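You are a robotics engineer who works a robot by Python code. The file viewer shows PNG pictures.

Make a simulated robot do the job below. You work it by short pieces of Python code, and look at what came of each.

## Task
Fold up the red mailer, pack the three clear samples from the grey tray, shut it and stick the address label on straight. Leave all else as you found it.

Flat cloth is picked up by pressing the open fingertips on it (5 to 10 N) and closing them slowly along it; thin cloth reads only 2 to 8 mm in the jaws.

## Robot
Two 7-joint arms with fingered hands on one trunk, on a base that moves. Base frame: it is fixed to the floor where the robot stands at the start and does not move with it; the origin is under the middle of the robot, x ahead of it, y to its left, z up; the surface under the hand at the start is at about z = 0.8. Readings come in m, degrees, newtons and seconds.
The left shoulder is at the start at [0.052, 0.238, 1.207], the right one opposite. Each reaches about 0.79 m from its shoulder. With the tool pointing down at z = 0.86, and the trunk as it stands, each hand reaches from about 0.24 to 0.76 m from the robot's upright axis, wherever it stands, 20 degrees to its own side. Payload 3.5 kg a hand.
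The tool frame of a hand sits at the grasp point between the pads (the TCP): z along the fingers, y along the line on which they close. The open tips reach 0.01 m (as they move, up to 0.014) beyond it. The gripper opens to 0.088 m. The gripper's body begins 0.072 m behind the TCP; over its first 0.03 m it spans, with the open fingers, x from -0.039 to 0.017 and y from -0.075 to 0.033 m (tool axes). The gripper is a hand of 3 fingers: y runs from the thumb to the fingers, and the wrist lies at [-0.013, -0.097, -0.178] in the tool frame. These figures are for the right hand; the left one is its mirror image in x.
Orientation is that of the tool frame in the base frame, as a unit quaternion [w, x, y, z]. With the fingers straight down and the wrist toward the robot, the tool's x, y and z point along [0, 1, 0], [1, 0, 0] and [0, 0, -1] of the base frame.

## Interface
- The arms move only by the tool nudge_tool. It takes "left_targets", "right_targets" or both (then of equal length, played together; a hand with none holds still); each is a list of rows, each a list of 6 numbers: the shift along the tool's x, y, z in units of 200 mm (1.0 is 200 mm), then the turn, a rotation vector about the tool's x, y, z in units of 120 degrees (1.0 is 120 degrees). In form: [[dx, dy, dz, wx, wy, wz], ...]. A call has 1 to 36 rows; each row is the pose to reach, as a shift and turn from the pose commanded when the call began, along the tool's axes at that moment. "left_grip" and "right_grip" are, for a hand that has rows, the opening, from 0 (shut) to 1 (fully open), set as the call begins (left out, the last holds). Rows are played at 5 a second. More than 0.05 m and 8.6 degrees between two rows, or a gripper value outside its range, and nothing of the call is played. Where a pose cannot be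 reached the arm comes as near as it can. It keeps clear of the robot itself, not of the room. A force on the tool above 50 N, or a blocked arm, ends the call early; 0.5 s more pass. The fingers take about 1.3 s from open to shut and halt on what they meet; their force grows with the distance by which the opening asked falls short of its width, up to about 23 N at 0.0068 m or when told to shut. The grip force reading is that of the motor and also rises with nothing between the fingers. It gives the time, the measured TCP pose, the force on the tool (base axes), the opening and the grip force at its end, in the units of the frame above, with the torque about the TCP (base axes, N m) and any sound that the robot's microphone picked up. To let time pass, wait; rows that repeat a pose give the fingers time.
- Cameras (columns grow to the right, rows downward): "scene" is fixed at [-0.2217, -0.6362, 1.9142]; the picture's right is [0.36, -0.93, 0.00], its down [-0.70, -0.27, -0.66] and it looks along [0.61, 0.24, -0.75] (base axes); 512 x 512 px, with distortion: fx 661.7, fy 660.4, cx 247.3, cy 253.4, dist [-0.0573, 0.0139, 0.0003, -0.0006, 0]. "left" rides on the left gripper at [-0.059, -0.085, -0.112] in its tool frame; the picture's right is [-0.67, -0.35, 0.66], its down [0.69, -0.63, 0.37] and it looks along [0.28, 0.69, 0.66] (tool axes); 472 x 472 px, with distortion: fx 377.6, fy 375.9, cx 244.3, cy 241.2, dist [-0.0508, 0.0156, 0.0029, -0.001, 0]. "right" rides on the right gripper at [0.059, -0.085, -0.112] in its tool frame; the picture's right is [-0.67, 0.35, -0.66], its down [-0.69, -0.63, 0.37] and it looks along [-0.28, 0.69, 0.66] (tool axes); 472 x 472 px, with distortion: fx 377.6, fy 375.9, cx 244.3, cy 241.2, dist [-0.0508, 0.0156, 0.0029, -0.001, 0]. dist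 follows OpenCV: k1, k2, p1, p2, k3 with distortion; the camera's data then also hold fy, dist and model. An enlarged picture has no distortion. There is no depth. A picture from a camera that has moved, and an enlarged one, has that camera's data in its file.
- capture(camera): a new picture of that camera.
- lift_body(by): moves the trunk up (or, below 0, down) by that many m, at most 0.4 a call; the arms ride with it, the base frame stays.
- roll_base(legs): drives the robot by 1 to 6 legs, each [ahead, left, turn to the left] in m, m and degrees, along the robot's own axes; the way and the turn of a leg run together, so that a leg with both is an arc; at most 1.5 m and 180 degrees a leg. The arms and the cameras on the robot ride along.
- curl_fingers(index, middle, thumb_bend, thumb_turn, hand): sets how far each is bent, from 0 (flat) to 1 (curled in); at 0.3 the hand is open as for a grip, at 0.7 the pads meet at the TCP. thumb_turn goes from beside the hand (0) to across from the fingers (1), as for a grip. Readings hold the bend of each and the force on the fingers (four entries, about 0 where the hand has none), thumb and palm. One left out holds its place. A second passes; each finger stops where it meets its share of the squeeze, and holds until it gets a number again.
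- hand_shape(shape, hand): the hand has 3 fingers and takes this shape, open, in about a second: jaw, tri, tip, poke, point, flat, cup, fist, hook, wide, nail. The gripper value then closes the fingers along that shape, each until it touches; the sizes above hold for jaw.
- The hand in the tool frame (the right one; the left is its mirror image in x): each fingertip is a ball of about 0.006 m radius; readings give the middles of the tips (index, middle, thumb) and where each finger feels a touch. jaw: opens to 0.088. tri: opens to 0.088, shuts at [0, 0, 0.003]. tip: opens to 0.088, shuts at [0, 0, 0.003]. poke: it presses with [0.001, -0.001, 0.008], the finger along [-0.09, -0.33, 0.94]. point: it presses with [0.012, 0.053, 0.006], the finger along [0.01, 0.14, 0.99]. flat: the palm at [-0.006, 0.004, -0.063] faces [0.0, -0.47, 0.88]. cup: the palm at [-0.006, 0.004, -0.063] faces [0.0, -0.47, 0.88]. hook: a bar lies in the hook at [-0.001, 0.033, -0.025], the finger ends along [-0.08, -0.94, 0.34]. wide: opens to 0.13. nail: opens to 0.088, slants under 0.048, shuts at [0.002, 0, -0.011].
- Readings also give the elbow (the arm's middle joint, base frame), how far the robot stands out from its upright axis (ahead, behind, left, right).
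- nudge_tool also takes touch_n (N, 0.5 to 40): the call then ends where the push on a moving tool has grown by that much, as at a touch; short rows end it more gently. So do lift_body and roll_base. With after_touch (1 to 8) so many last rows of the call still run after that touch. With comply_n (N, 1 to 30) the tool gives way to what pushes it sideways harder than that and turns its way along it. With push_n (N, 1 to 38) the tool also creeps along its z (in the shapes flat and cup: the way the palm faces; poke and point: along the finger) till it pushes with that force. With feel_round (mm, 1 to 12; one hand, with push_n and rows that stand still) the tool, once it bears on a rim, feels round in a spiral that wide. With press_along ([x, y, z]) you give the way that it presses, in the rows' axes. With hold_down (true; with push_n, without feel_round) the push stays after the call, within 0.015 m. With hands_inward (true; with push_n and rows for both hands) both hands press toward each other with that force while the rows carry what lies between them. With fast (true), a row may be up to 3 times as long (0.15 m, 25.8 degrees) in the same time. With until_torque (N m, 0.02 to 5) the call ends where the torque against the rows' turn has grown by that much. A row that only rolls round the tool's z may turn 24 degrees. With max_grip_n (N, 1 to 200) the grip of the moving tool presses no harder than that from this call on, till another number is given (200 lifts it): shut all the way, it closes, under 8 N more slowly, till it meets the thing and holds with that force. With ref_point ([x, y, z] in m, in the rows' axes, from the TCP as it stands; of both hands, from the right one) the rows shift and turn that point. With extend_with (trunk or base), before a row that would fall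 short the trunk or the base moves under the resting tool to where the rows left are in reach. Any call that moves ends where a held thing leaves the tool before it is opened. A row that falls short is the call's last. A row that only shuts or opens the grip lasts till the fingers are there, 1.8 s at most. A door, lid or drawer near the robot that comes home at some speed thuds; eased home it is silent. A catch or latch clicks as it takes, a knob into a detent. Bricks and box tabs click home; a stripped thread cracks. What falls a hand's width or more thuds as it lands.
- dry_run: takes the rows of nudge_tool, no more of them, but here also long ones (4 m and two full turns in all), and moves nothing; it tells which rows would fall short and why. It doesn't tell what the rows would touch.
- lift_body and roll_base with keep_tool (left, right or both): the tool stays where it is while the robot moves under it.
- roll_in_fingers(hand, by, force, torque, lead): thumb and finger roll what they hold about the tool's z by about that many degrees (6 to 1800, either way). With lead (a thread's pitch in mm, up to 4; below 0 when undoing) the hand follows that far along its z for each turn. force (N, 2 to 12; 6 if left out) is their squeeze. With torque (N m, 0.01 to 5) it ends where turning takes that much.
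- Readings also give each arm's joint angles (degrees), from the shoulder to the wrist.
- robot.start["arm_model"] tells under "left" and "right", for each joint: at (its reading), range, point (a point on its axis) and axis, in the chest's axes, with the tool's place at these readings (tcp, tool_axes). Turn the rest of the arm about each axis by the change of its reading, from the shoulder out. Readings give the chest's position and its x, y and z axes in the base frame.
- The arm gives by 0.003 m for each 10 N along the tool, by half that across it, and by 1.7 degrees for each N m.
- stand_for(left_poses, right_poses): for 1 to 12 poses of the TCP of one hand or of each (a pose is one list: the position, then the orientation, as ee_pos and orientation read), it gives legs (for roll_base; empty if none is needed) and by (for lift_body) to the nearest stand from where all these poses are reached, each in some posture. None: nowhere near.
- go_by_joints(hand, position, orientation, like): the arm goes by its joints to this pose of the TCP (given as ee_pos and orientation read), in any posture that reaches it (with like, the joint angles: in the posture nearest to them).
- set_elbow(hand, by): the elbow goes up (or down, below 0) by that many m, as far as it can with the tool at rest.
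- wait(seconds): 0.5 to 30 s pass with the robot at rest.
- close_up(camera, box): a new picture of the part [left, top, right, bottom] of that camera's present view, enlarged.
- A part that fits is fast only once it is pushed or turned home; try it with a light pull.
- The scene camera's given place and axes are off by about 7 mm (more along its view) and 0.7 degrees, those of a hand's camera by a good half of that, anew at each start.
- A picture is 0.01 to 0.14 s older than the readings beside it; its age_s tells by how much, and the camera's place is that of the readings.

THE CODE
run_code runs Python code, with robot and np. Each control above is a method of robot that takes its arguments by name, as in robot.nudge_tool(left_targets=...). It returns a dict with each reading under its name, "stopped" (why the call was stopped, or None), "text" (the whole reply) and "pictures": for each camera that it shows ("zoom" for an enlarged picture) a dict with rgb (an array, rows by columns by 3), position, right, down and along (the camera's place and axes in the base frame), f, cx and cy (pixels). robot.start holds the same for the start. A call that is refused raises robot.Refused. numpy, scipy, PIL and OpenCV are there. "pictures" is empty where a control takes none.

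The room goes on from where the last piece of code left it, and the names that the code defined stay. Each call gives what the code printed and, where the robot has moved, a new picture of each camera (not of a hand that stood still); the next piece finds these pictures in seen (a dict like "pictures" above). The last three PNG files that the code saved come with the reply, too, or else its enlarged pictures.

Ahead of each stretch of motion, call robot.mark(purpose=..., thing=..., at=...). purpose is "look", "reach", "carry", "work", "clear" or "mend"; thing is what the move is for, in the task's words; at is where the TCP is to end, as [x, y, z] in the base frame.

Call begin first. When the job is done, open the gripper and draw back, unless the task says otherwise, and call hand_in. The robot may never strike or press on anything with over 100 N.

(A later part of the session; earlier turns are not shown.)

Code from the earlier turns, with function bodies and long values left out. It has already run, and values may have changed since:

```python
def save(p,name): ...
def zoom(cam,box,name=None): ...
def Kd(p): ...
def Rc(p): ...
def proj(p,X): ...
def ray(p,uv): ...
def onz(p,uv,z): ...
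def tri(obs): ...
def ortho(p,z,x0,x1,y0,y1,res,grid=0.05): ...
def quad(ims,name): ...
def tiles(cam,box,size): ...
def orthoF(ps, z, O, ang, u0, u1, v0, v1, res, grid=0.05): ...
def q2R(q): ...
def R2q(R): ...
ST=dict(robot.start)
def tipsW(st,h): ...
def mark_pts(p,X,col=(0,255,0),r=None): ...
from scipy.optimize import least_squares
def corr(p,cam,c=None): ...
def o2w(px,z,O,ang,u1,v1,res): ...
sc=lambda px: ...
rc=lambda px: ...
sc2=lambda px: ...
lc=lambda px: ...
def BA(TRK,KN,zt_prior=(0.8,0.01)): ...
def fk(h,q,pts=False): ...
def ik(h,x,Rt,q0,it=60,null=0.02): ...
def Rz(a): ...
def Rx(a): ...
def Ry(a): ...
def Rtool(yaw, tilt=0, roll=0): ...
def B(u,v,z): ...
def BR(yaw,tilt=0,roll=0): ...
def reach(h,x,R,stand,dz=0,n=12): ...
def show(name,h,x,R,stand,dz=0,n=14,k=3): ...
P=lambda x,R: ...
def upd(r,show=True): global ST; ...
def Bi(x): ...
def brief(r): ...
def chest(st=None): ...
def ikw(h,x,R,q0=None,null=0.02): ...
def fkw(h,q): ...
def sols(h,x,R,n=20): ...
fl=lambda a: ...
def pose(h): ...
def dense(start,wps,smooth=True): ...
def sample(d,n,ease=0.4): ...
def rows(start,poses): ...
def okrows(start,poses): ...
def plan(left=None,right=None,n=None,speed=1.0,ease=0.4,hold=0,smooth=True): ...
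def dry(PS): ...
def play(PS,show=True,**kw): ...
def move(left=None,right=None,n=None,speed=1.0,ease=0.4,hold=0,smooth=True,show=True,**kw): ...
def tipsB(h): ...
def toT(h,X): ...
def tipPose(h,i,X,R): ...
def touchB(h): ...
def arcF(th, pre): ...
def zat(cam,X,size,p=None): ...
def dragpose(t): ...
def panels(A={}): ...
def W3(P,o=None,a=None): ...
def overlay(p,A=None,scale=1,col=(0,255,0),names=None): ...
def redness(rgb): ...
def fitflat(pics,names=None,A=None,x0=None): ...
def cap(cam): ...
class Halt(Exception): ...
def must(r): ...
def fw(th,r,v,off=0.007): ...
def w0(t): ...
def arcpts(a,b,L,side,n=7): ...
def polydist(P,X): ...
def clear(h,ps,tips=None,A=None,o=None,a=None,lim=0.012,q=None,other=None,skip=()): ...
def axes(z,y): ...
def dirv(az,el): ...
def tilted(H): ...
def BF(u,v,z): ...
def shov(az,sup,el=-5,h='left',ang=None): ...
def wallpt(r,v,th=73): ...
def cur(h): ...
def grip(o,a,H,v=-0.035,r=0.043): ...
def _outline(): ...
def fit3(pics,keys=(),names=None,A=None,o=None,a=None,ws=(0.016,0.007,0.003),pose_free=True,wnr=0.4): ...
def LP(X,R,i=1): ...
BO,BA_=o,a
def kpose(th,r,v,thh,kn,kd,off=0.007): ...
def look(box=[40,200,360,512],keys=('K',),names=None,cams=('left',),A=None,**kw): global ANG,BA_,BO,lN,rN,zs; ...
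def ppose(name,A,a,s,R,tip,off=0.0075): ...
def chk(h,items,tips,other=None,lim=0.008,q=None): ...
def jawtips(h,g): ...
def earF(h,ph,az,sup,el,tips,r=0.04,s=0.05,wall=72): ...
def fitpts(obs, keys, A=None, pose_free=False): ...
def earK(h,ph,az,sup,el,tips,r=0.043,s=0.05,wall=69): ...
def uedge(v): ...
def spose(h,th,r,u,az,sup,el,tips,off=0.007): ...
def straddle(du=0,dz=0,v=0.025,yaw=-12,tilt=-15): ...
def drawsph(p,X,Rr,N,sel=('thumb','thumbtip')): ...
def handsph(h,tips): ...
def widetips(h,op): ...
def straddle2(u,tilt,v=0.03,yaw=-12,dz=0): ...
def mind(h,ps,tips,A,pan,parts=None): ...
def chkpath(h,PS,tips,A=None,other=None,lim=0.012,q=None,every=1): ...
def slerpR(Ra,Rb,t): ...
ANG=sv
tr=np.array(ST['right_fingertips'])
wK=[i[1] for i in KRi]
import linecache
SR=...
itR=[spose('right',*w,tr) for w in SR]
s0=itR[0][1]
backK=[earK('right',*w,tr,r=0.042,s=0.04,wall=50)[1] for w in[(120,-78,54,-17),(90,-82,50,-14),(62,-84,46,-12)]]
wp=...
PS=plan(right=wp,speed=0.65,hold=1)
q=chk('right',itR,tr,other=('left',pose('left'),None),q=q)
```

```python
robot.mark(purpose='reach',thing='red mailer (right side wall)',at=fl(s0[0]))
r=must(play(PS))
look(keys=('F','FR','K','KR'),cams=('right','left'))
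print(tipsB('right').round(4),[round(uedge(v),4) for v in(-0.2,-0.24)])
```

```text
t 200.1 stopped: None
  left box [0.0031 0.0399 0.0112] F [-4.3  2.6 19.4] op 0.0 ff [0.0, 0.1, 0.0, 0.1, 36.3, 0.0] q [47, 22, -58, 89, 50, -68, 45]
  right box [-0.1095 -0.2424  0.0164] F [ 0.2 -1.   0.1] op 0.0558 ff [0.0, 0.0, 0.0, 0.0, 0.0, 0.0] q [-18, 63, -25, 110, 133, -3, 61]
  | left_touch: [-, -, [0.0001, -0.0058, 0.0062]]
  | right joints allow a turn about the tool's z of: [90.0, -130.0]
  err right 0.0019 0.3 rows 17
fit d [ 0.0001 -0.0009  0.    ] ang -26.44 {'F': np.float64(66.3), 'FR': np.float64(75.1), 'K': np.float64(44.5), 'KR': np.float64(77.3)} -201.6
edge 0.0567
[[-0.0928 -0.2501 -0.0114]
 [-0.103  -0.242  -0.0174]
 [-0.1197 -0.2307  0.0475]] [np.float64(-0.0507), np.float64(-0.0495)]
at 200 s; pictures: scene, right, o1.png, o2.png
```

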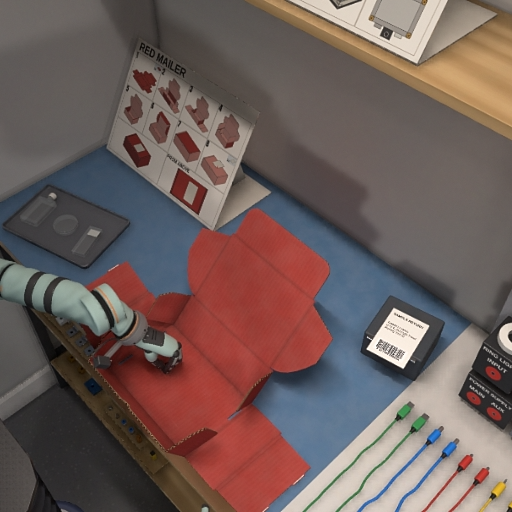

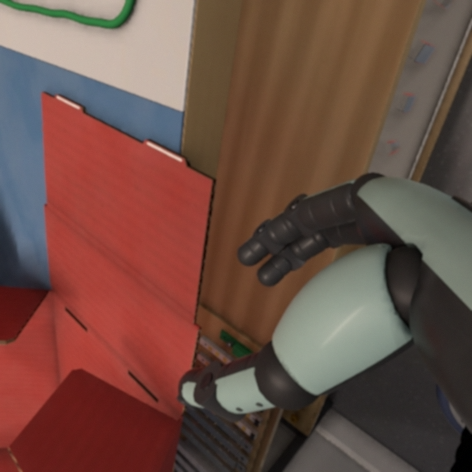

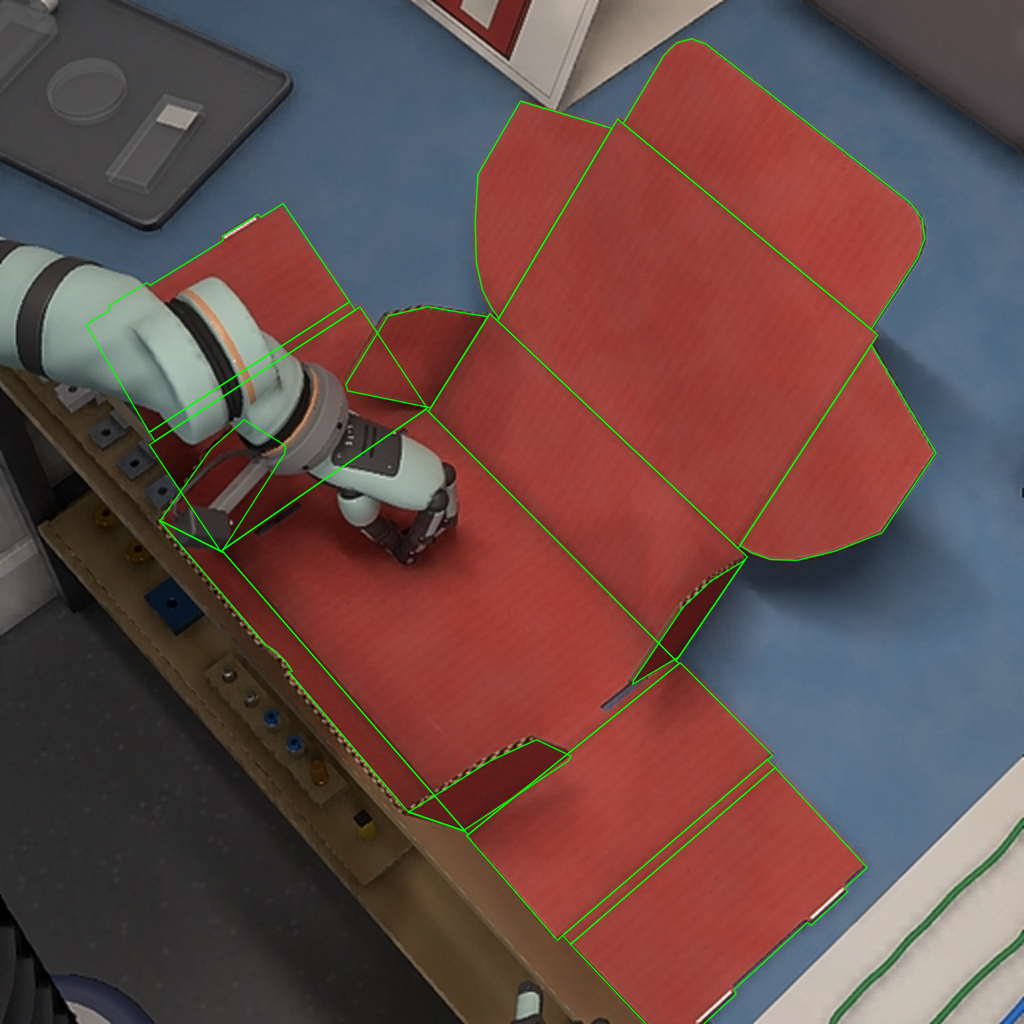

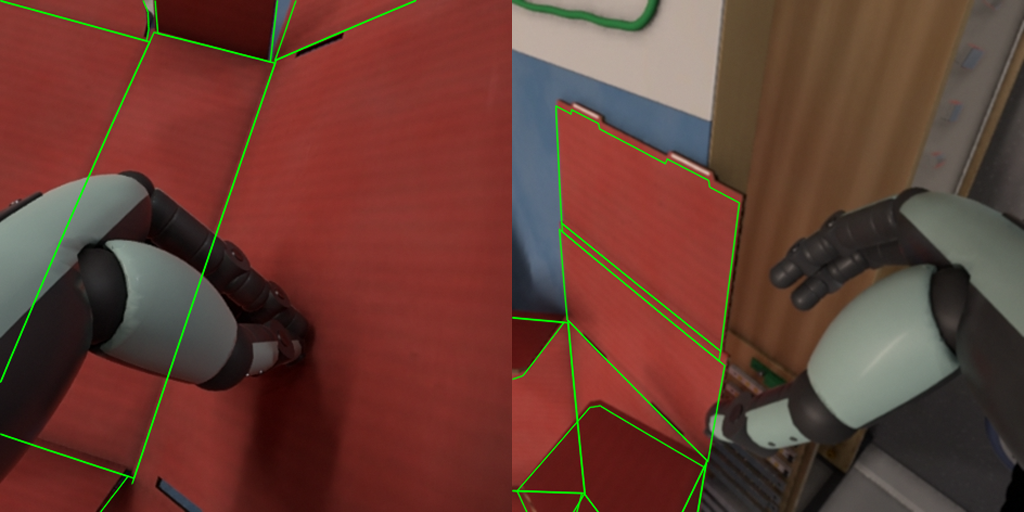

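```python
tr=np.array(ST['right_fingertips'])
itR=[spose('right',*w,tr) for w in SR]
robot.mark(purpose='reach',thing='red mailer (right side wall)',at=fl(itR[0][1][0]))
r=must(move(right=[itR[0][1]],n=4))
print(tipsB('right').round(4))
robot.mark(purpose='work',thing='red mailer (crease the right side wall)',at=fl(itR[-1][1][0]))
r=must(move(right=[w[1] for w in itR[1:4]],speed=0.45))
look(keys=('OR','SR'),cams=('right','left'),A={'OR':22,'SR':5})
```

```text
t 201.2 stopped: None
  left box [0.0031 0.0407 0.0112] F [-3.7  3.5 19.2] op 0.0 ff [0.0, 0.0, 0.0, 0.0, 36.4, 0.1] q [47, 22, -58, 89, 50, -68, 45]
  right box [-0.076  -0.23    0.0141] F [-0.2 -0.3 -0.4] op 0.0558 ff [0.0, 0.0, 0.0, 0.0, 0.0, 0.0] q [-8, 65, -33, 107, 134, 2, 63]
  | left_touch: [-, -, [-0.0002, -0.0057, 0.0056]]
  | right joints allow a turn about the tool's z of: [90.0, -130.0]
  err right 0.0017 0.4 rows 4
[[-0.0591 -0.2388 -0.0136]
 [-0.0692 -0.2306 -0.0196]
 [-0.0861 -0.2191  0.0452]]
t 203.8 stopped: None
  left box [0.0032 0.0406 0.0112] F [-4.1  2.8 19.2] op 0.0 ff [0.0, 0.1, 0.1, 0.0, 36.3, 0.0] q [47, 22, -58, 89, 50, -68, 45]
  right box [-0.072  -0.2386  0.0673] F [-0.4 -0.8 -1.3] op 0.0549 ff [1.0, 0.1, 0.0, 0.0, 0.0, 0.0] q [-15, 50, -7, 101, 137, -35, 46]
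  | left_touch: [-, -, [0.0007, -0.0066, 0.0063]]
  | right_touch: [[0.0084, 0.0289, 0.0063], -, -]
  | right joints allow a turn about the tool's z of: [100.0, -90.0]
  err right 0.0018 0.3 rows 11
fit d [ 0.0003 -0.0002  0.    ] ang -26.31 {'OR': np.float64(19.0), 'SR': np.float64(12.4)} -195.1
edge 0.057
at 204 s; pictures: scene, right, o1.png, o2.png
```

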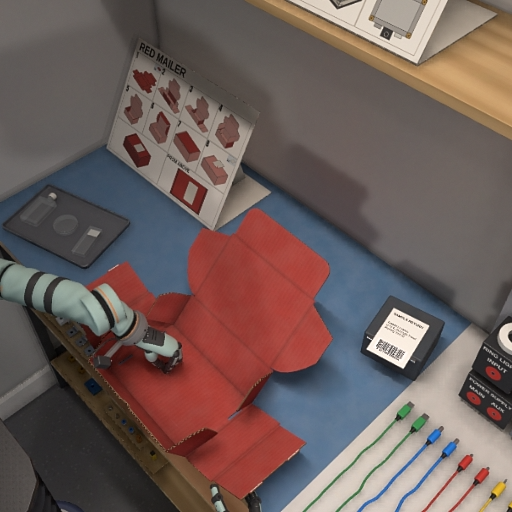

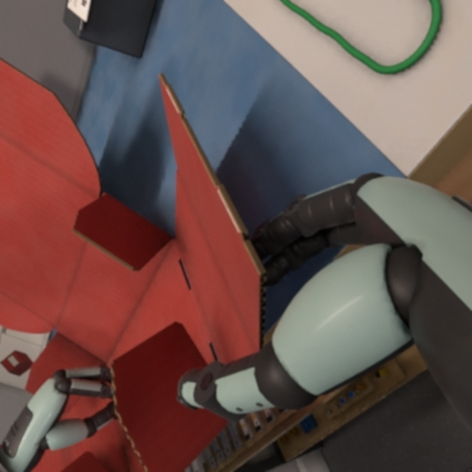

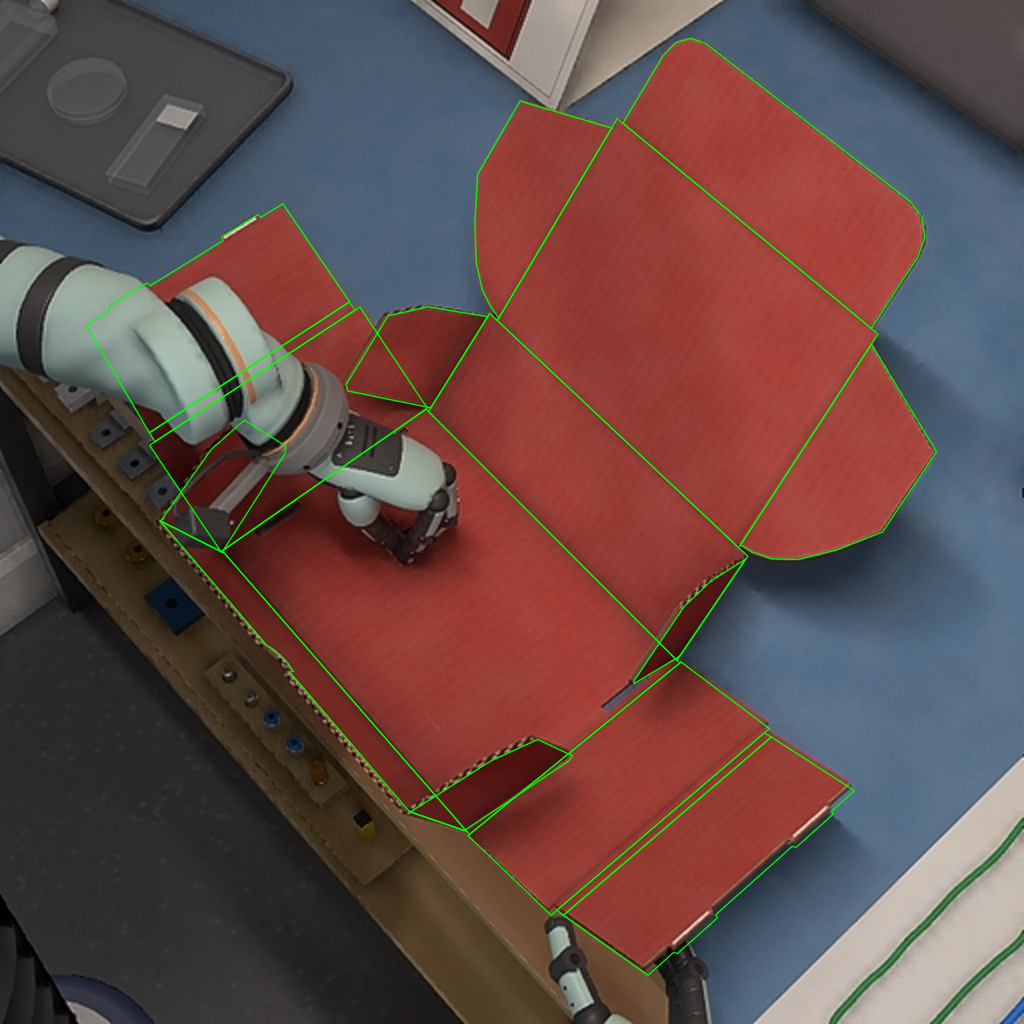

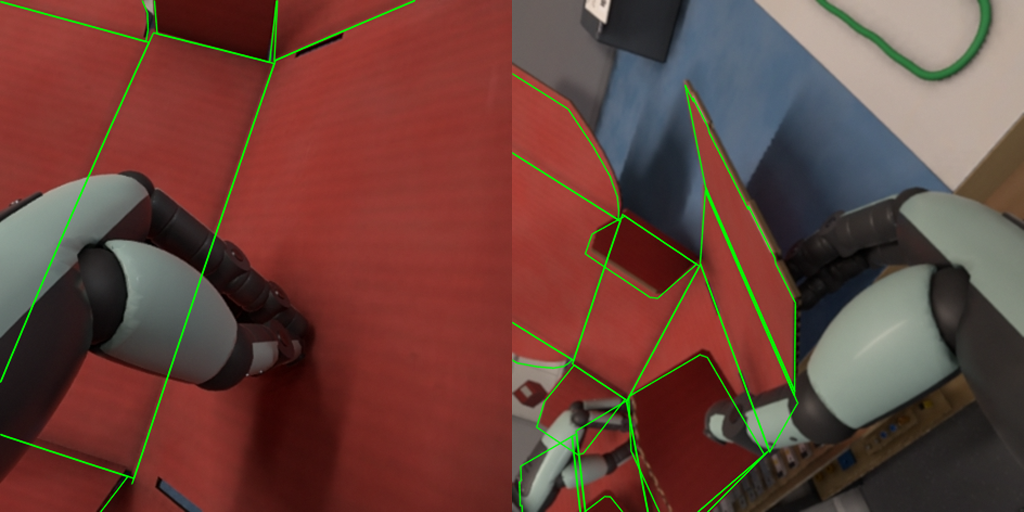

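```python
itR=[spose('right',*w,tr) for w in SR]
r=must(move(right=[w[1] for w in itR[4:]],speed=0.6,hold=1))
look(keys=('OR','SR','FR','KR','F','K'),cams=('right','left'),A={'OR':86,'SR':10,'FR':88,'KR':88})
```

```text
t 207.5 stopped: None
  left box [0.0029 0.0409 0.0112] F [-3.1  2.9 20.4] op 0.0 ff [0.0, 0.0, 0.0, 0.0, 37.0, 0.1] q [47, 22, -58, 89, 50, -68, 45]
  right box [-0.0698 -0.1274  0.1304] F [ 0.5 -1.1  1.2] op 0.0566 ff [0.1, 1.3, 0.0, 0.0, 0.0, 0.0] q [-7, 42, -8, 112, 120, -37, 23]
  | left_touch: [-, -, [0.0001, -0.006, 0.0063]]
  | right_touch: [-, [-0.0129, 0.0325, 0.0097], -]
  | right joints allow a turn about the tool's z of: [130.0, -80.0]
  err right 0.0017 0.1 rows 13
fit d [ 0.0001 -0.0004  0.    ] ang -26.46 {'OR': np.float64(82.3), 'SR': np.float64(23.3), 'FR': np.float64(106.5), 'KR': np.float64(88.0), 'F': np.float64(66.2), 'K': np.float64(44.8)} -202.3
edge 0.0571
at 208 s; pictures: scene, right, o1.png, o2.png
```

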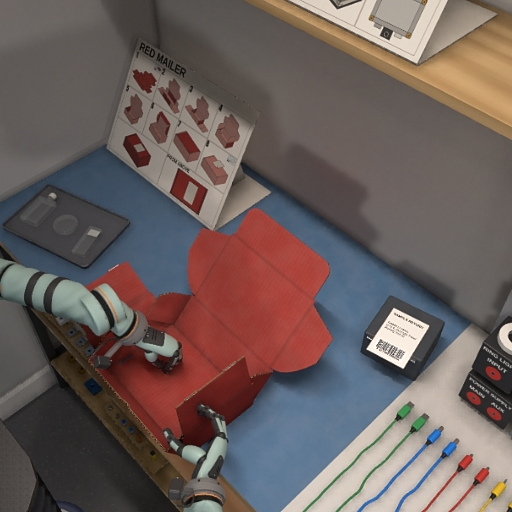

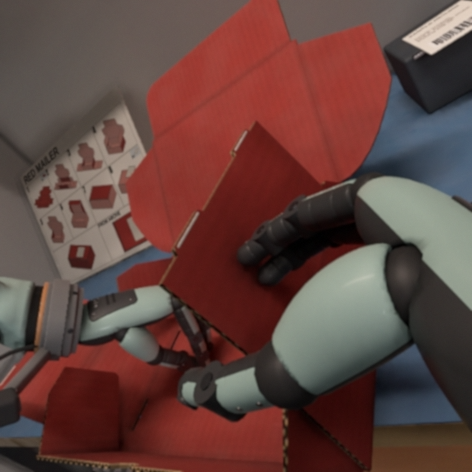

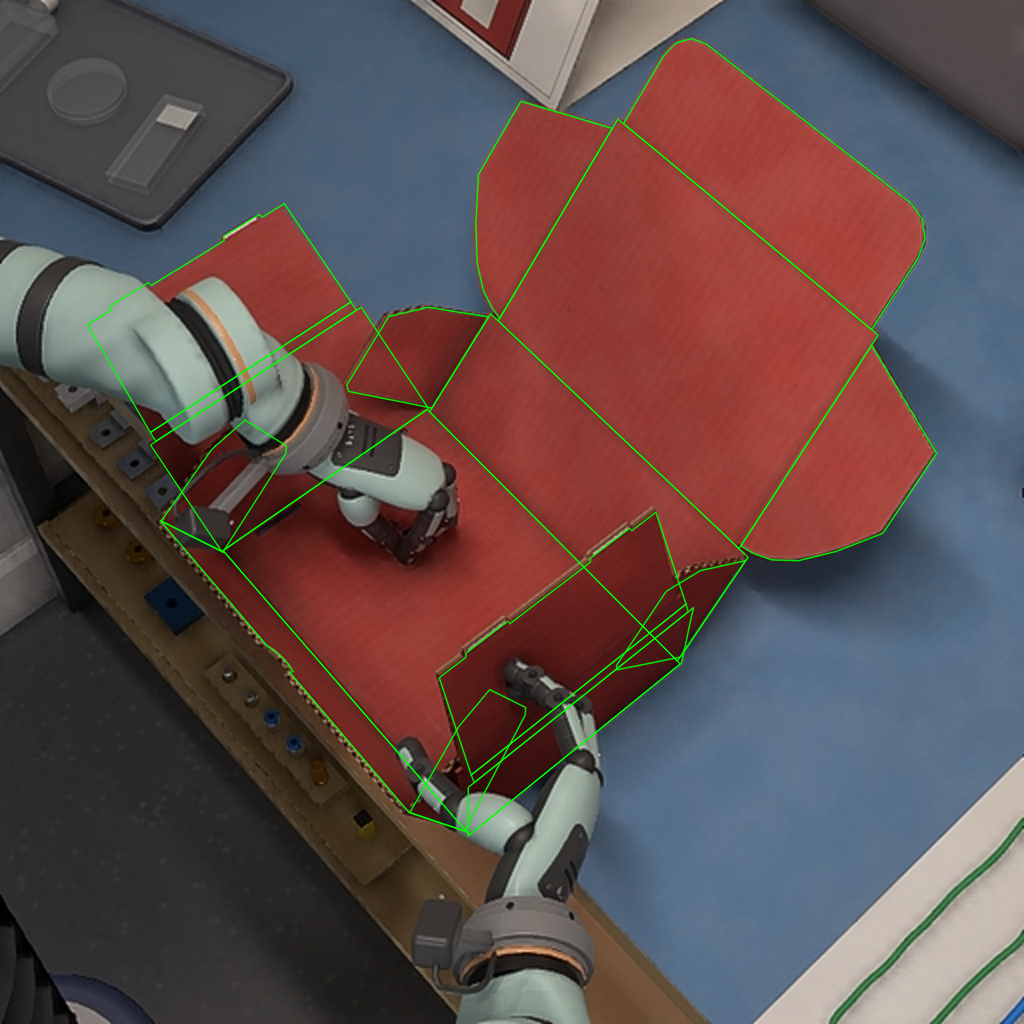

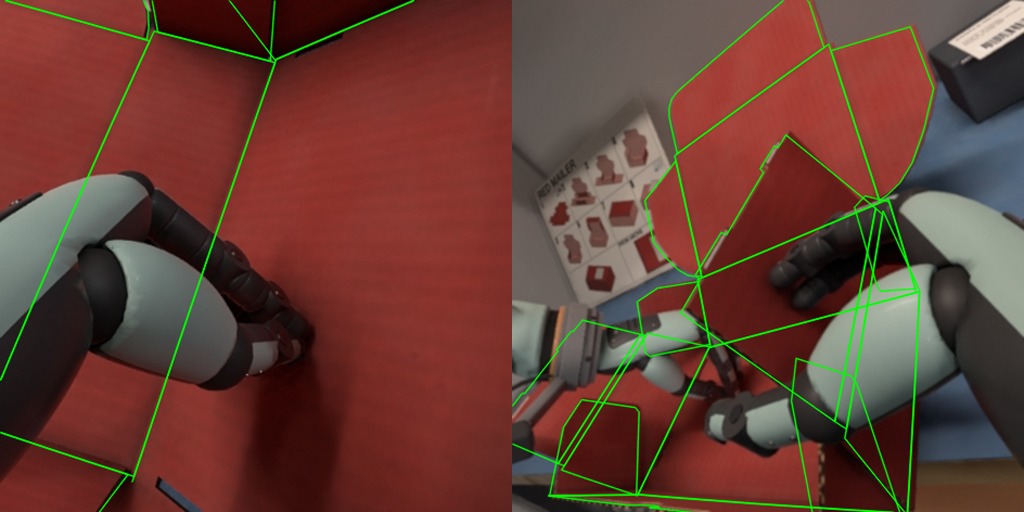

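```python
ANG.update(FR=77,KR=77,OR=36,SR=10)
back=[spose('right',*w,tr)[1] for w in[(68,0.134,-0.04,-86,8,-6),(48,0.136,-0.042,-84,10,-6),(33,0.150,-0.046,-82,10,-8)]]
robot.mark(purpose='clear',thing='red mailer (right side wall)',at=fl(back[-1][0]))
r=must(move(right=back,speed=0.8,hold=1))
look(keys=('OR','SR','FR','KR','F','K'),cams=('right','left'))
```

```text
t 209.1 stopped: None
  left box [0.0026 0.0413 0.0111] F [-3.5  3.  19.8] op 0.0 ff [0.0, 0.0, 0.0, 0.0, 37.2, 0.0] q [47, 22, -58, 89, 50, -68, 45]
  right box [-0.0806 -0.2492  0.0802] F [ 0.8  0.4 -0.5] op 0.0555 ff [0.0, 0.0, 0.0, 0.0, 0.0, 0.1] q [-14, 41, 5, 97, 138, -53, 16]
  | left_touch: [-, -, [-0.0005, -0.0057, 0.0059]]
  | right joints allow a turn about the tool's z of: [120.0, -60.0]
  err right 0.0029 0.2 rows 6
fit d [-0.0002  0.0002  0.    ] ang -26.48 {'OR': np.float64(43.3), 'SR': np.float64(0.5), 'FR': np.float64(52.3), 'KR': np.float64(77.7), 'F': np.float64(66.4), 'K': np.float64(44.8)} -223.0
edge 0.057
at 209 s; pictures: scene, right, o1.png, o2.png
```

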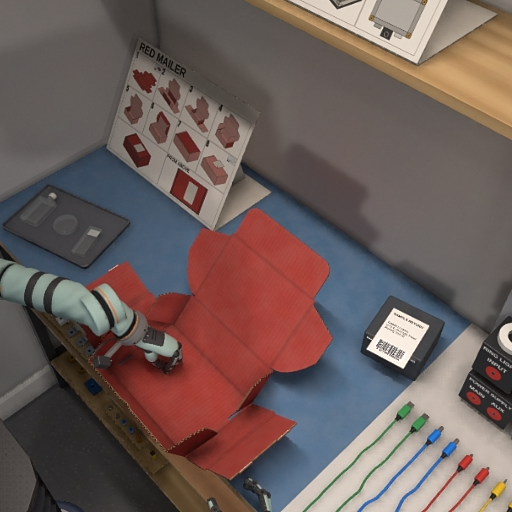

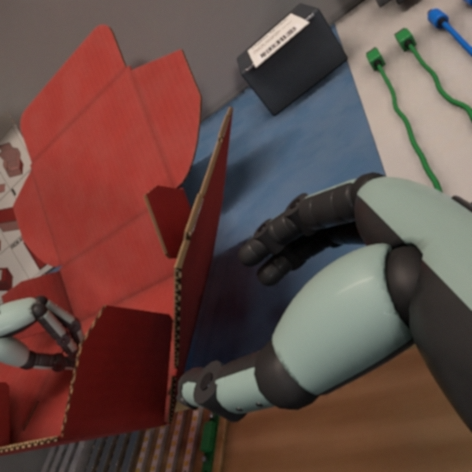

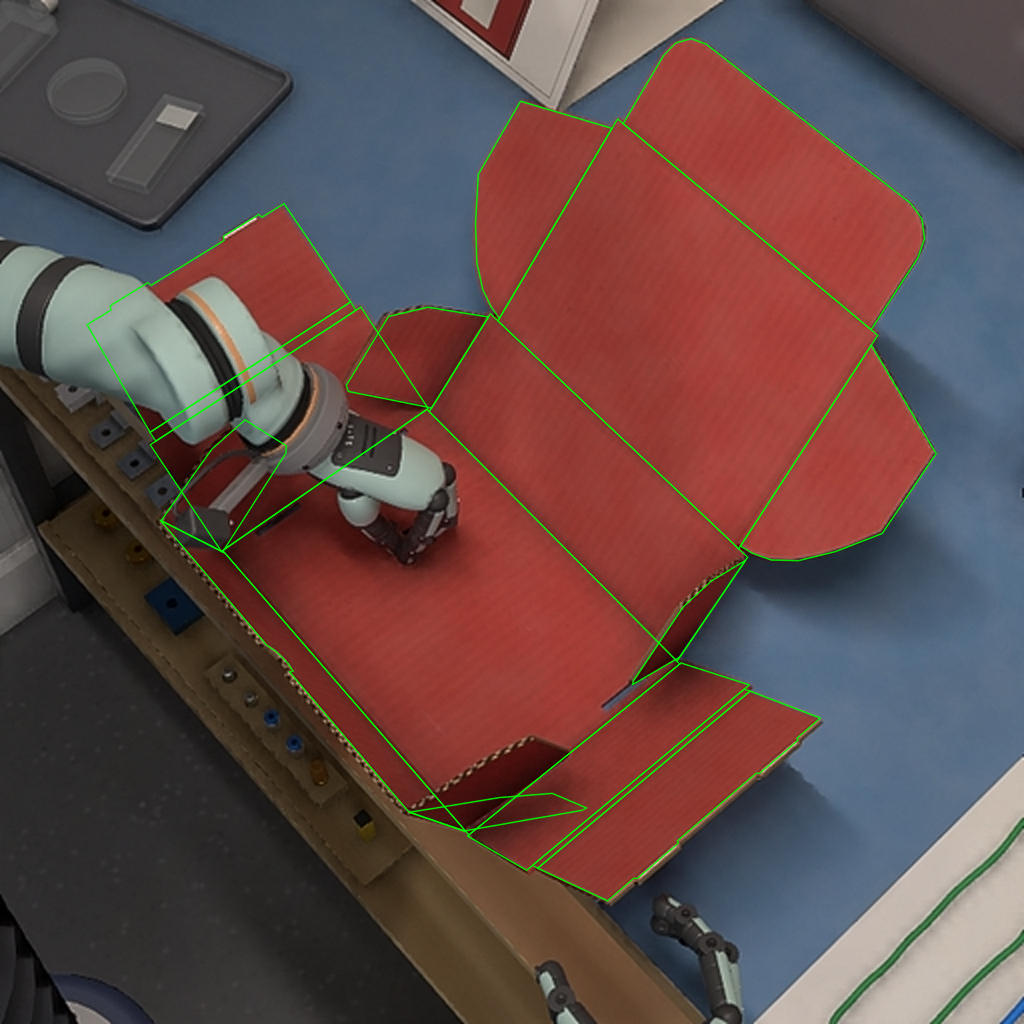

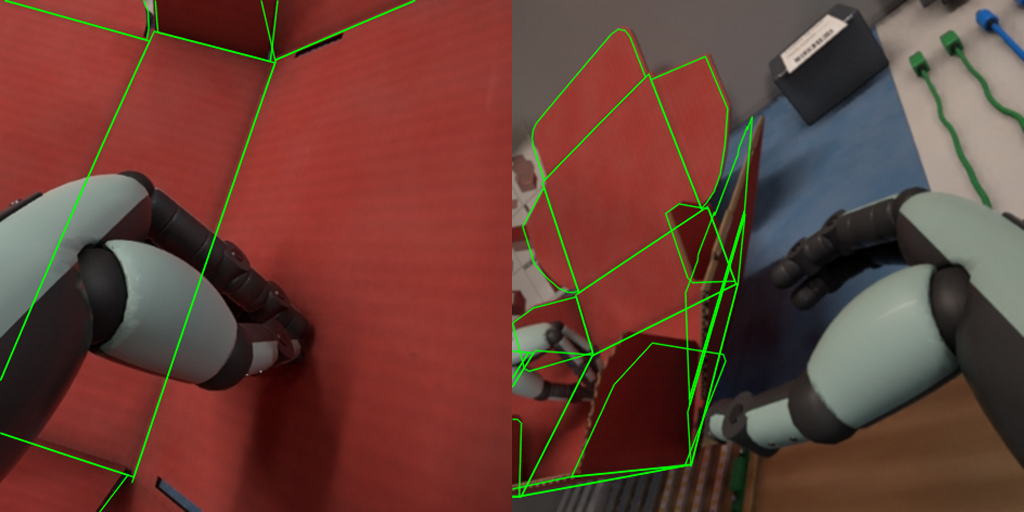

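```python
ANG.update(FR=76,KR=77.5,OR=43,SR=0.5,FL=77,KL=77,OL=35,SL=3)
def chain(h,tips,part):
    N,C,Rr=handsph(h,tips);m=[i for i,n in enumerate(N) if n.startswith(part)];return C[m],Rr[m]
def along_chain(h,tips,part,d):
    C,Rr=chain(h,tips,part);C=C[::-1];Rr=Rr[::-1];s=np.r_[0,np.cumsum(np.linalg.norm(np.diff(C,axis=0),axis=1))]
    return np.array([np.interp(d,s,C[:,k]) for k in range(3)]),np.interp(d,s,Rr)
def eartop(n,A,s,off):
    panels(A);F=panels.FR[n];sg={'FL':-1,'FR':1,'KL':1,'KR':-1}[n]
    return W3(F[1]+F[0]@np.array([sg*(0.0745+off),s,0]))[0]
for n in('FR','KR','FL','KL'): print(n,Bi(eartop(n,{**ANG,'F':90,'K':90,n:90},0.05,0)).round(4))
t88=widetips('right',0.088)
def upose(K,KR,s,sup,tips,d=0.022,el=-30,az=90,off=0.0):
    R=shov(az,sup,el,'right');c,rad=along_chain('right',tips,'middle',d)
    A={**ANG,'K':K,'KR':KR};X=eartop('KR',A,s,rad/np.cos(np.radians(el))+off)
    return (K,(X-R@c,R),A)
UP=[upose(45,77,0.05,22,t88,off=0.012),upose(45,77,0.05,22,t88),upose(58,77,0.05,22,t88),upose(72,79,0.05,21,t88),upose(82,84,0.051,20,t88),upose(89,88,0.052,19,t88)]
q=chk('right',UP,t88,other=('left',pose('left'),None),lim=0.014)
for lab,ps,A in UP:
    print(lab,[Bi(ps[0]+ps[1]@t).round(3).tolist() for t in t88],Bi(ps[0]+ps[1]@along_chain('right',t88,'thumb',0.022)[0]).round(3))
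```

```text
FR [-0.029  -0.1205  0.0755]
KR [ 0.029  -0.1205  0.0755]
FL [-0.029   0.1205  0.0755]
KL [0.029  0.1205 0.0755]
45 [ 0.074 -0.104  0.113] [ 33  56 -39  95  85 -36  76] 0.0 {'middle-KR': 13, 'middletip-KR': 13}
45 [ 0.065 -0.104  0.104] [ 32  56 -39  96  84 -35  76] 0.0 {'middle-KR': 1, 'middletip-KR': 3}
58 [ 0.044 -0.104  0.107] [ 29  58 -39 102  80 -35  81] 0.0 {'middle-KR': 1, 'middletip-KR': 2}
72 [ 0.02  -0.103  0.104] [ 25  59 -37 106  75 -34  84] 0.0 {'index-KR': 14, 'indextip-KR': 14, 'middle-KR': 1, 'middletip-KR': 2}
82 [ 0.003 -0.099  0.099] [ 21  59 -36 109  70 -33  85] 0.0 {'index-KR': 13, 'indextip-KR': 13, 'middle-KR': 1, 'middletip-KR': 3}
89 [-0.009 -0.095  0.093] [ 19  59 -36 111  67 -32  85] 0.0 {'index-KR': 12, 'indextip-KR': 13, 'middle-KR': 1, 'middletip-KR': 3}
45 [[0.122, -0.108, 0.102], [0.118, -0.114, 0.09], [0.027, -0.095, 0.127]] [ 0.035 -0.114  0.135]
45 [[0.114, -0.108, 0.093], [0.109, -0.114, 0.082], [0.018, -0.095, 0.118]] [ 0.026 -0.114  0.127]
58 [[0.092, -0.108, 0.096], [0.088, -0.114, 0.084], [-0.003, -0.095, 0.121]] [ 0.005 -0.114  0.129]
72 [[0.069, -0.106, 0.094], [0.064, -0.113, 0.082], [-0.027, -0.094, 0.118]] [-0.019 -0.112  0.126]
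82 [[0.051, -0.102, 0.089], [0.047, -0.108, 0.077], [-0.045, -0.09, 0.112]] [-0.037 -0.109  0.12 ]
89 [[0.039, -0.098, 0.084], [0.035, -0.105, 0.072], [-0.057, -0.087, 0.105]] [-0.049 -0.106  0.114]
at 209 s; pictures: none, as the robot has not moved
```

```python
def usolve(K,KR,F,FR,sK,sF,dK=0.022,dT=0.022,el=-30,offT=0,op=None):
    A={**ANG,'K':K,'KR':KR,'F':F,'FR':FR}
    def un(x):
        o=x[5] if op is None else op;t=widetips('right',o);return x[:3],shov(x[3]*100,x[4]*100,el,'right'),t
    def res(x):
        p,R,t=un(x);c,rk=along_chain('right',t,'middle',dK);d,rt=along_chain('right',t,'thumb',dT)
        s=sF if op is None else x[5]
        return np.r_[p+R@c-eartop('KR',A,sK,rk/np.cos(np.radians(el))),p+R@d-eartop('FR',A,s,rt/np.cos(np.radians(el))+offT)]
    s=least_squares(res,np.r_[B(0,-0.1,0.08),0.9,0,0.07 if op is None else sF]);p,R,t=un(s.x)
    print('K',K,'F',F,'tcp',Bi(p).round(4),'az',round(s.x[3]*100,1),'sup',round(s.x[4]*100,1),'op/sF',round(s.x[5],4),np.abs(s.fun).max().round(5))
    return (p,R),t,A
for el in(-30,):
  for a in[dict(K=89,KR=88,F=66,FR=76,sK=0.052,sF=0.052,dT=0.028),dict(K=89,KR=88,F=78,FR=80,sK=0.05,sF=0.046,dT=0.026),dict(K=90,KR=89,F=90,FR=89,sK=0.047,sF=0.044)]:
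    ps,t,A=usolve(el=el,**a);qq,e=ikw('right',*ps,q);print('   ',qq.round(),round(e,4),clear('right',ps,t,A,q=qq,lim=0.012))
```

```text
K 89 F 66 tcp [-0.0265 -0.1036  0.0818] az 98.2 sup 2.1 op/sF 0.1025 0.0
    [ 18.  60. -39. 103. 117. -24.  16.] 0.0 {'thumb-FR': 1, 'thumbtip-FR': 4, 'middle-KR': 1, 'middletip-KR': 5, 'palm-IR': 10, 'wrist-IR': -7}
K 89 F 78 tcp [-0.0148 -0.1047  0.081 ] az 94.4 sup -2.7 op/sF 0.0777 0.00044
    [ 16.  56. -34. 102. 115. -24.  14.] 0.0 {'thumb-FR': 0, 'thumbtip-FR': 5, 'middle-KR': 1, 'middletip-KR': 5, 'palm-IR': 7, 'wrist-IR': -10}
K 90 F 90 tcp [-0.0032 -0.1033  0.0784] az 90.4 sup -8.5 op/sF 0.042 0.0
    [ 46.  70. -82. 101.  61.  20.  61.] 0.0 {'thumb-FR': 0, 'thumbtip-FR': 4, 'middle-KR': 1, 'middletip-KR': 4, 'palm-IR': 5, 'wrist-IR': -17}
at 209 s; pictures: none, as the robot has not moved
```

```python
EL=-33
S1,t1_,A1=usolve(89,86,66,76,0.044,0.052,dT=0.028,el=EL)
OP1=0.112;tA=widetips('right',OP1)
S1,_,A1=usolve(89,86,66,76,0.044,0.052,dT=0.028,el=EL,op=OP1)
S2,_,A2=usolve(89.5,88,73,78,0.044,0.045,dT=0.027,el=EL,op=OP1)
S3,tB,A3=usolve(90,89,82,84,0.043,0.04,dT=0.025,el=EL,op=0.088)
S4,tC,A4=usolve(90,89.5,90,89.5,0.041,0.038,el=EL,op=0.064)
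UP=[upose(K,KR,s,sup,tA,el=EL,az=az,off=off) for K,KR,s,sup,az,off in[(45,77,0.046,20,96,0.014),(45,77,0.046,20,96,0),(58,76,0.046,19,97,0),(72,77,0.045,17,98,0),(82,82,0.044,14,98,0),(88,86,0.044,10,98,0)]]
p1,R1=pose('right')
wa=[(B(-0.088,-0.278,0.10),shov(84,12,-12,'right')),(B(-0.075,-0.268,0.155),shov(88,14,-20,'right')),(B(0.0,-0.185,0.175),shov(93,18,-30,'right')),(UP[0][1][0]+Rz(BA_)@np.array([0.0,-0.012,0.015]),UP[0][1][1]),UP[0][1]]
PS=plan(right=wa,speed=0.85,hold=1)
q=chkpath('right',PS['right'],tA,lim=0.012,other=('left',pose('left'),None))
q=chk('right',UP+[('S1',S1,A1),('S2',S2,A2)],tA,q=q,lim=0.012)
q=chk('right',[('S3',S3,A3)],tB,q=q,lim=0.012);q=chk('right',[('S4',S4,A4)],tC,q=q,lim=0.012)
dry(PS)
```

```text
K 89 F 66 tcp [-0.0233 -0.0988  0.0769] az 98.4 sup 3.7 op/sF 0.1537 0.00529
K 89 F 66 tcp [-0.0227 -0.1028  0.0795] az 98.3 sup 3.0 op/sF 0.053 0.0
K 89.5 F 73 tcp [-0.0225 -0.0995  0.0761] az 94.6 sup -1.5 op/sF 0.0375 0.0
K 90 F 82 tcp [-0.008  -0.1037  0.0793] az 92.8 sup -3.6 op/sF 0.0437 0.0
K 90 F 90 tcp [-0.0034 -0.1021  0.0771] az 90.3 sup -7.5 op/sF 0.038 0.0
0 [-0.087 -0.274  0.092] [-15  45   7  96 139 -56  18] 0.0 {}
1 [-0.086 -0.277  0.118] [-16  51   8 101 137 -54  24] 0.0 {}
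2 [-0.076 -0.269  0.153] [-15  59   8 107 132 -51  32] 0.0 {}
3 [-0.058 -0.251  0.165] [-10  64   3 109 127 -47  38] 0.0 {}
4 [-0.028 -0.218  0.172] [  1  69  -7 110 118 -43  48] 0.0 {}
5 [ 0.    -0.185  0.175] [ 14  70 -18 109 108 -42  58] 0.0 {}
6 [ 0.026 -0.158  0.165] [ 23  66 -25 105 103 -43  63] 0.0 {}
7 [ 0.049 -0.134  0.146] [ 28  60 -30 100  98 -44  64] 0.0 {}
8 [ 0.06  -0.115  0.126] [ 31  56 -33  96  95 -45  64] 0.0 {}
9 [ 0.061 -0.1    0.108] [ 31  53 -34  94  92 -43  64] 0.0 {}
10 [ 0.061 -0.1    0.108] [ 31  53 -34  94  92 -43  64] 0.0 {}
45 [ 0.061 -0.1    0.108] [ 31  53 -34  94  92 -43  64] 0.0 {}
45 [ 0.051 -0.1    0.098] [ 29  53 -34  96  90 -42  64] 0.0 {'middle-KR': 1, 'middletip-KR': 3}
58 [ 0.029 -0.102  0.101] [ 26  55 -33 100  90 -41  63] 0.0 {'middle-KR': 1, 'middletip-KR': 2}
72 [ 0.006 -0.103  0.098] [ 22  56 -32 104  91 -39  60] 0.0 {'middle-KR': 0, 'middletip-KR': 2}
82 [-0.01  -0.1    0.091] [ 19  56 -32 106  90 -37  56] 0.0 {'middle-KR': 0, 'middletip-KR': 3}
88 [-0.02  -0.099  0.085] [ 16  56 -31 106  92 -34  48] 0.0 {'middle-KR': 0, 'middletip-KR': 3, 'wrist-IR': 11}
S1 [-0.023 -0.103  0.08 ] [ 14  54 -29 104 102 -34  31] 0.0 {'thumb-FR': 1, 'thumbtip-FR': 3, 'middle-KR': 0, 'middletip-KR': 4, 'wrist-IR': -1}
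S2 [-0.023 -0.1    0.076] [ 12  52 -29 105  98 -30  29] 0.0 {'thumbtip-F': 11, 'thumb-FR': -1, 'thumbtip-FR': 2, 'middle-KR': 0, 'middletip-KR': 4, 'wrist-IR': -4}
S3 [-0.008 -0.104  0.079] [ 13  51 -28 102  99 -30  27] 0.0 {'thumb-FR': 0, 'thumbtip-FR': 3, 'middle-KR': 0, 'middletip-KR': 4, 'wrist-IR': -5}
S4 [-0.003 -0.102  0.077] [ 13  49 -27 102  99 -28  23] 0.0 {'thumb-FR': -1, 'thumbtip-FR': 3, 'middle-KR': 0, 'middletip-KR': 4, 'palm-IR': 11, 'wrist-IR': -9}
dry: every row is in reach
right fingertips at the last pose, as now bent (base frame): [[0.359, -0.388, 0.902], [0.353, -0.394, 0.891], [0.3, -0.358, 0.914]]
at 209 s; pictures: scene
```

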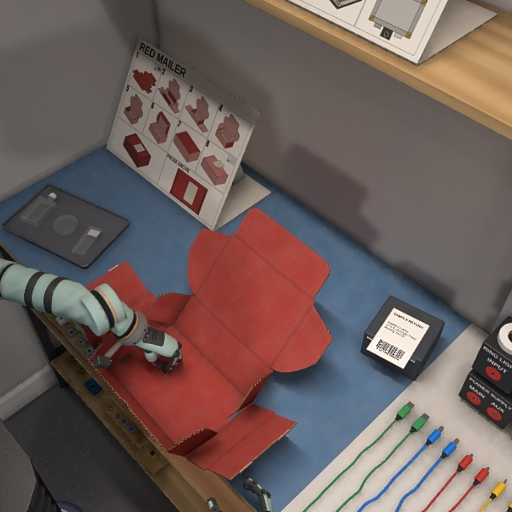

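```python
robot.mark(purpose='reach',thing='red mailer (right ears, to hold front and back walls up)',at=fl(UP[0][1][0]))
r=must(play(PS,right_grip=OP1/0.13))
print(ST['right_fingertips'],tA)
look(keys=('OR','FR','KR','F','K'),cams=('right','left'))
```

```text
t 212.2 stopped: None
  left box [0.0031 0.0411 0.0111] F [-4.9  2.8 20.4] op 0.0 ff [0.1, 0.0, 0.1, 0.0, 37.9, 0.1] q [47, 22, -58, 89, 50, -68, 45]
  right box [ 0.0608 -0.1019  0.1055] F [ 0.3  0.9 -0.2] op 0.1117 ff [0.0, 0.1, 0.1, 0.0, 0.0, 0.1] q [32, 53, -35, 95, 92, -42, 64]
  | left_touch: [-, -, [0.0004, -0.0058, 0.0057]]
  | right joints allow a turn about the tool's z of: [120.0, -100.0]
  err right 0.003 0.3 rows 11
[[0.0048, 0.0625, -0.0053], [-0.0088, 0.0623, -0.0038], [0.0003, -0.0626, -0.0058]] [[ 0.005       0.0615     -0.00526471]
 [-0.009       0.0615     -0.00526471]
 [ 0.         -0.062      -0.00655294]]
fit d [ 0.0003 -0.0005  0.    ] ang -26.49 {'OR': np.float64(43.3), 'FR': np.float64(76.1), 'KR': np.float64(84.7), 'F': np.float64(66.2), 'K': np.float64(45.1)} -165.3
edge 0.0572
at 212 s; pictures: scene, right, o1.png, o2.png
```

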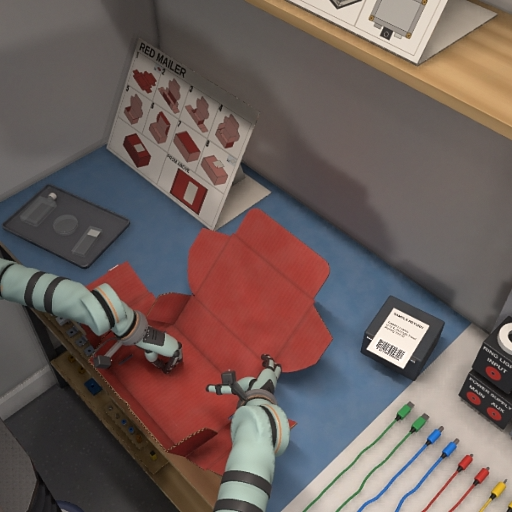

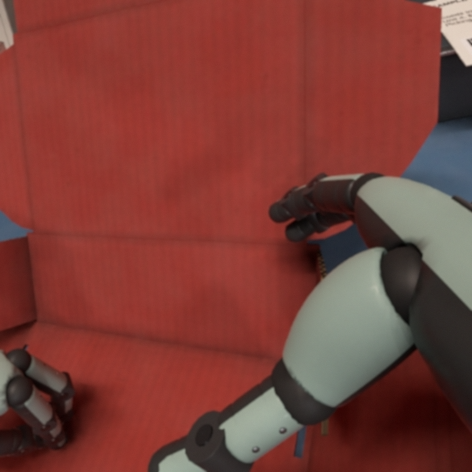

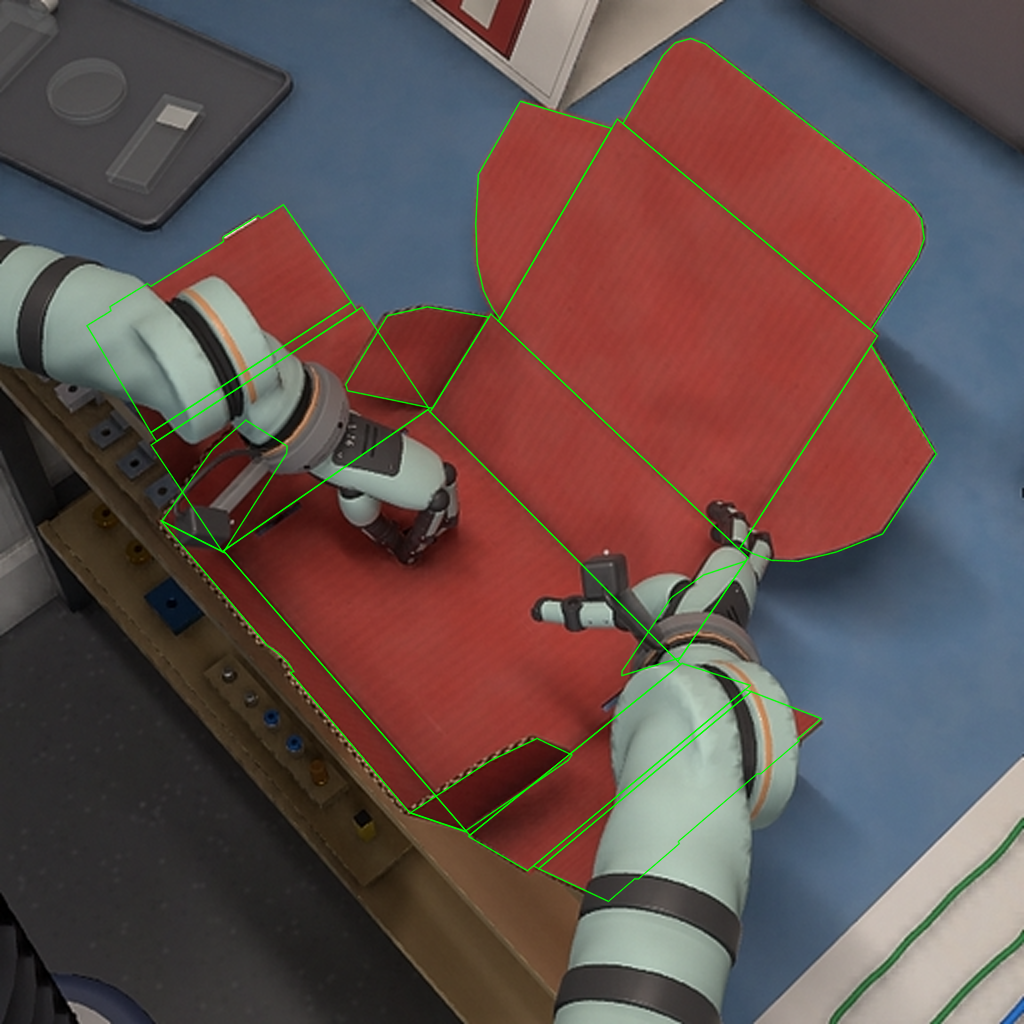

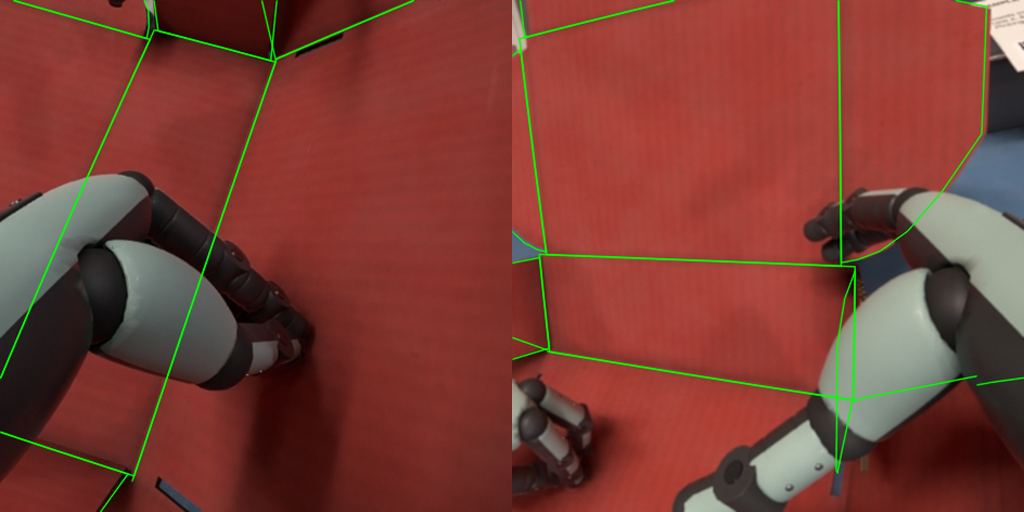

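```python
ANG['KR']=77.5
robot.mark(purpose='work',thing='red mailer (back wall upright)',at=fl(S1[0]))
r=must(move(right=[u[1] for u in UP[1:5]],n=11,hold=1))
look(keys=('OR','FR','KR','F','K'),cams=('right','left'),A={'K':81,'KR':80})
```

```text
t 214.7 stopped: None
  left box [0.0028 0.0416 0.0111] F [-3.6  2.5 20.2] op 0.0 ff [0.1, 0.0, 0.1, 0.0, 37.9, 0.0] q [47, 22, -58, 89, 50, -68, 45]
  right box [-0.0087 -0.0985  0.0929] F [ 0.3 -0.4 -0.1] op 0.1117 ff [0.1, 0.0, 0.0, 0.0, 0.0, 0.1] q [20, 58, -34, 107, 89, -36, 58]
  | left_touch: [-, -, [-0.0003, -0.0062, 0.0067]]
  | right joints allow a turn about the tool's z of: [130.0, 0.0]
  err right 0.0024 0.4 rows 12
fit d [0.     0.0005 0.    ] ang -26.49 {'OR': np.float64(43.2), 'FR': np.float64(74.1), 'KR': np.float64(88.9), 'F': np.float64(66.2), 'K': np.float64(49.2)} -193.7
edge 0.0573
at 215 s; pictures: scene, right, o1.png, o2.png
```

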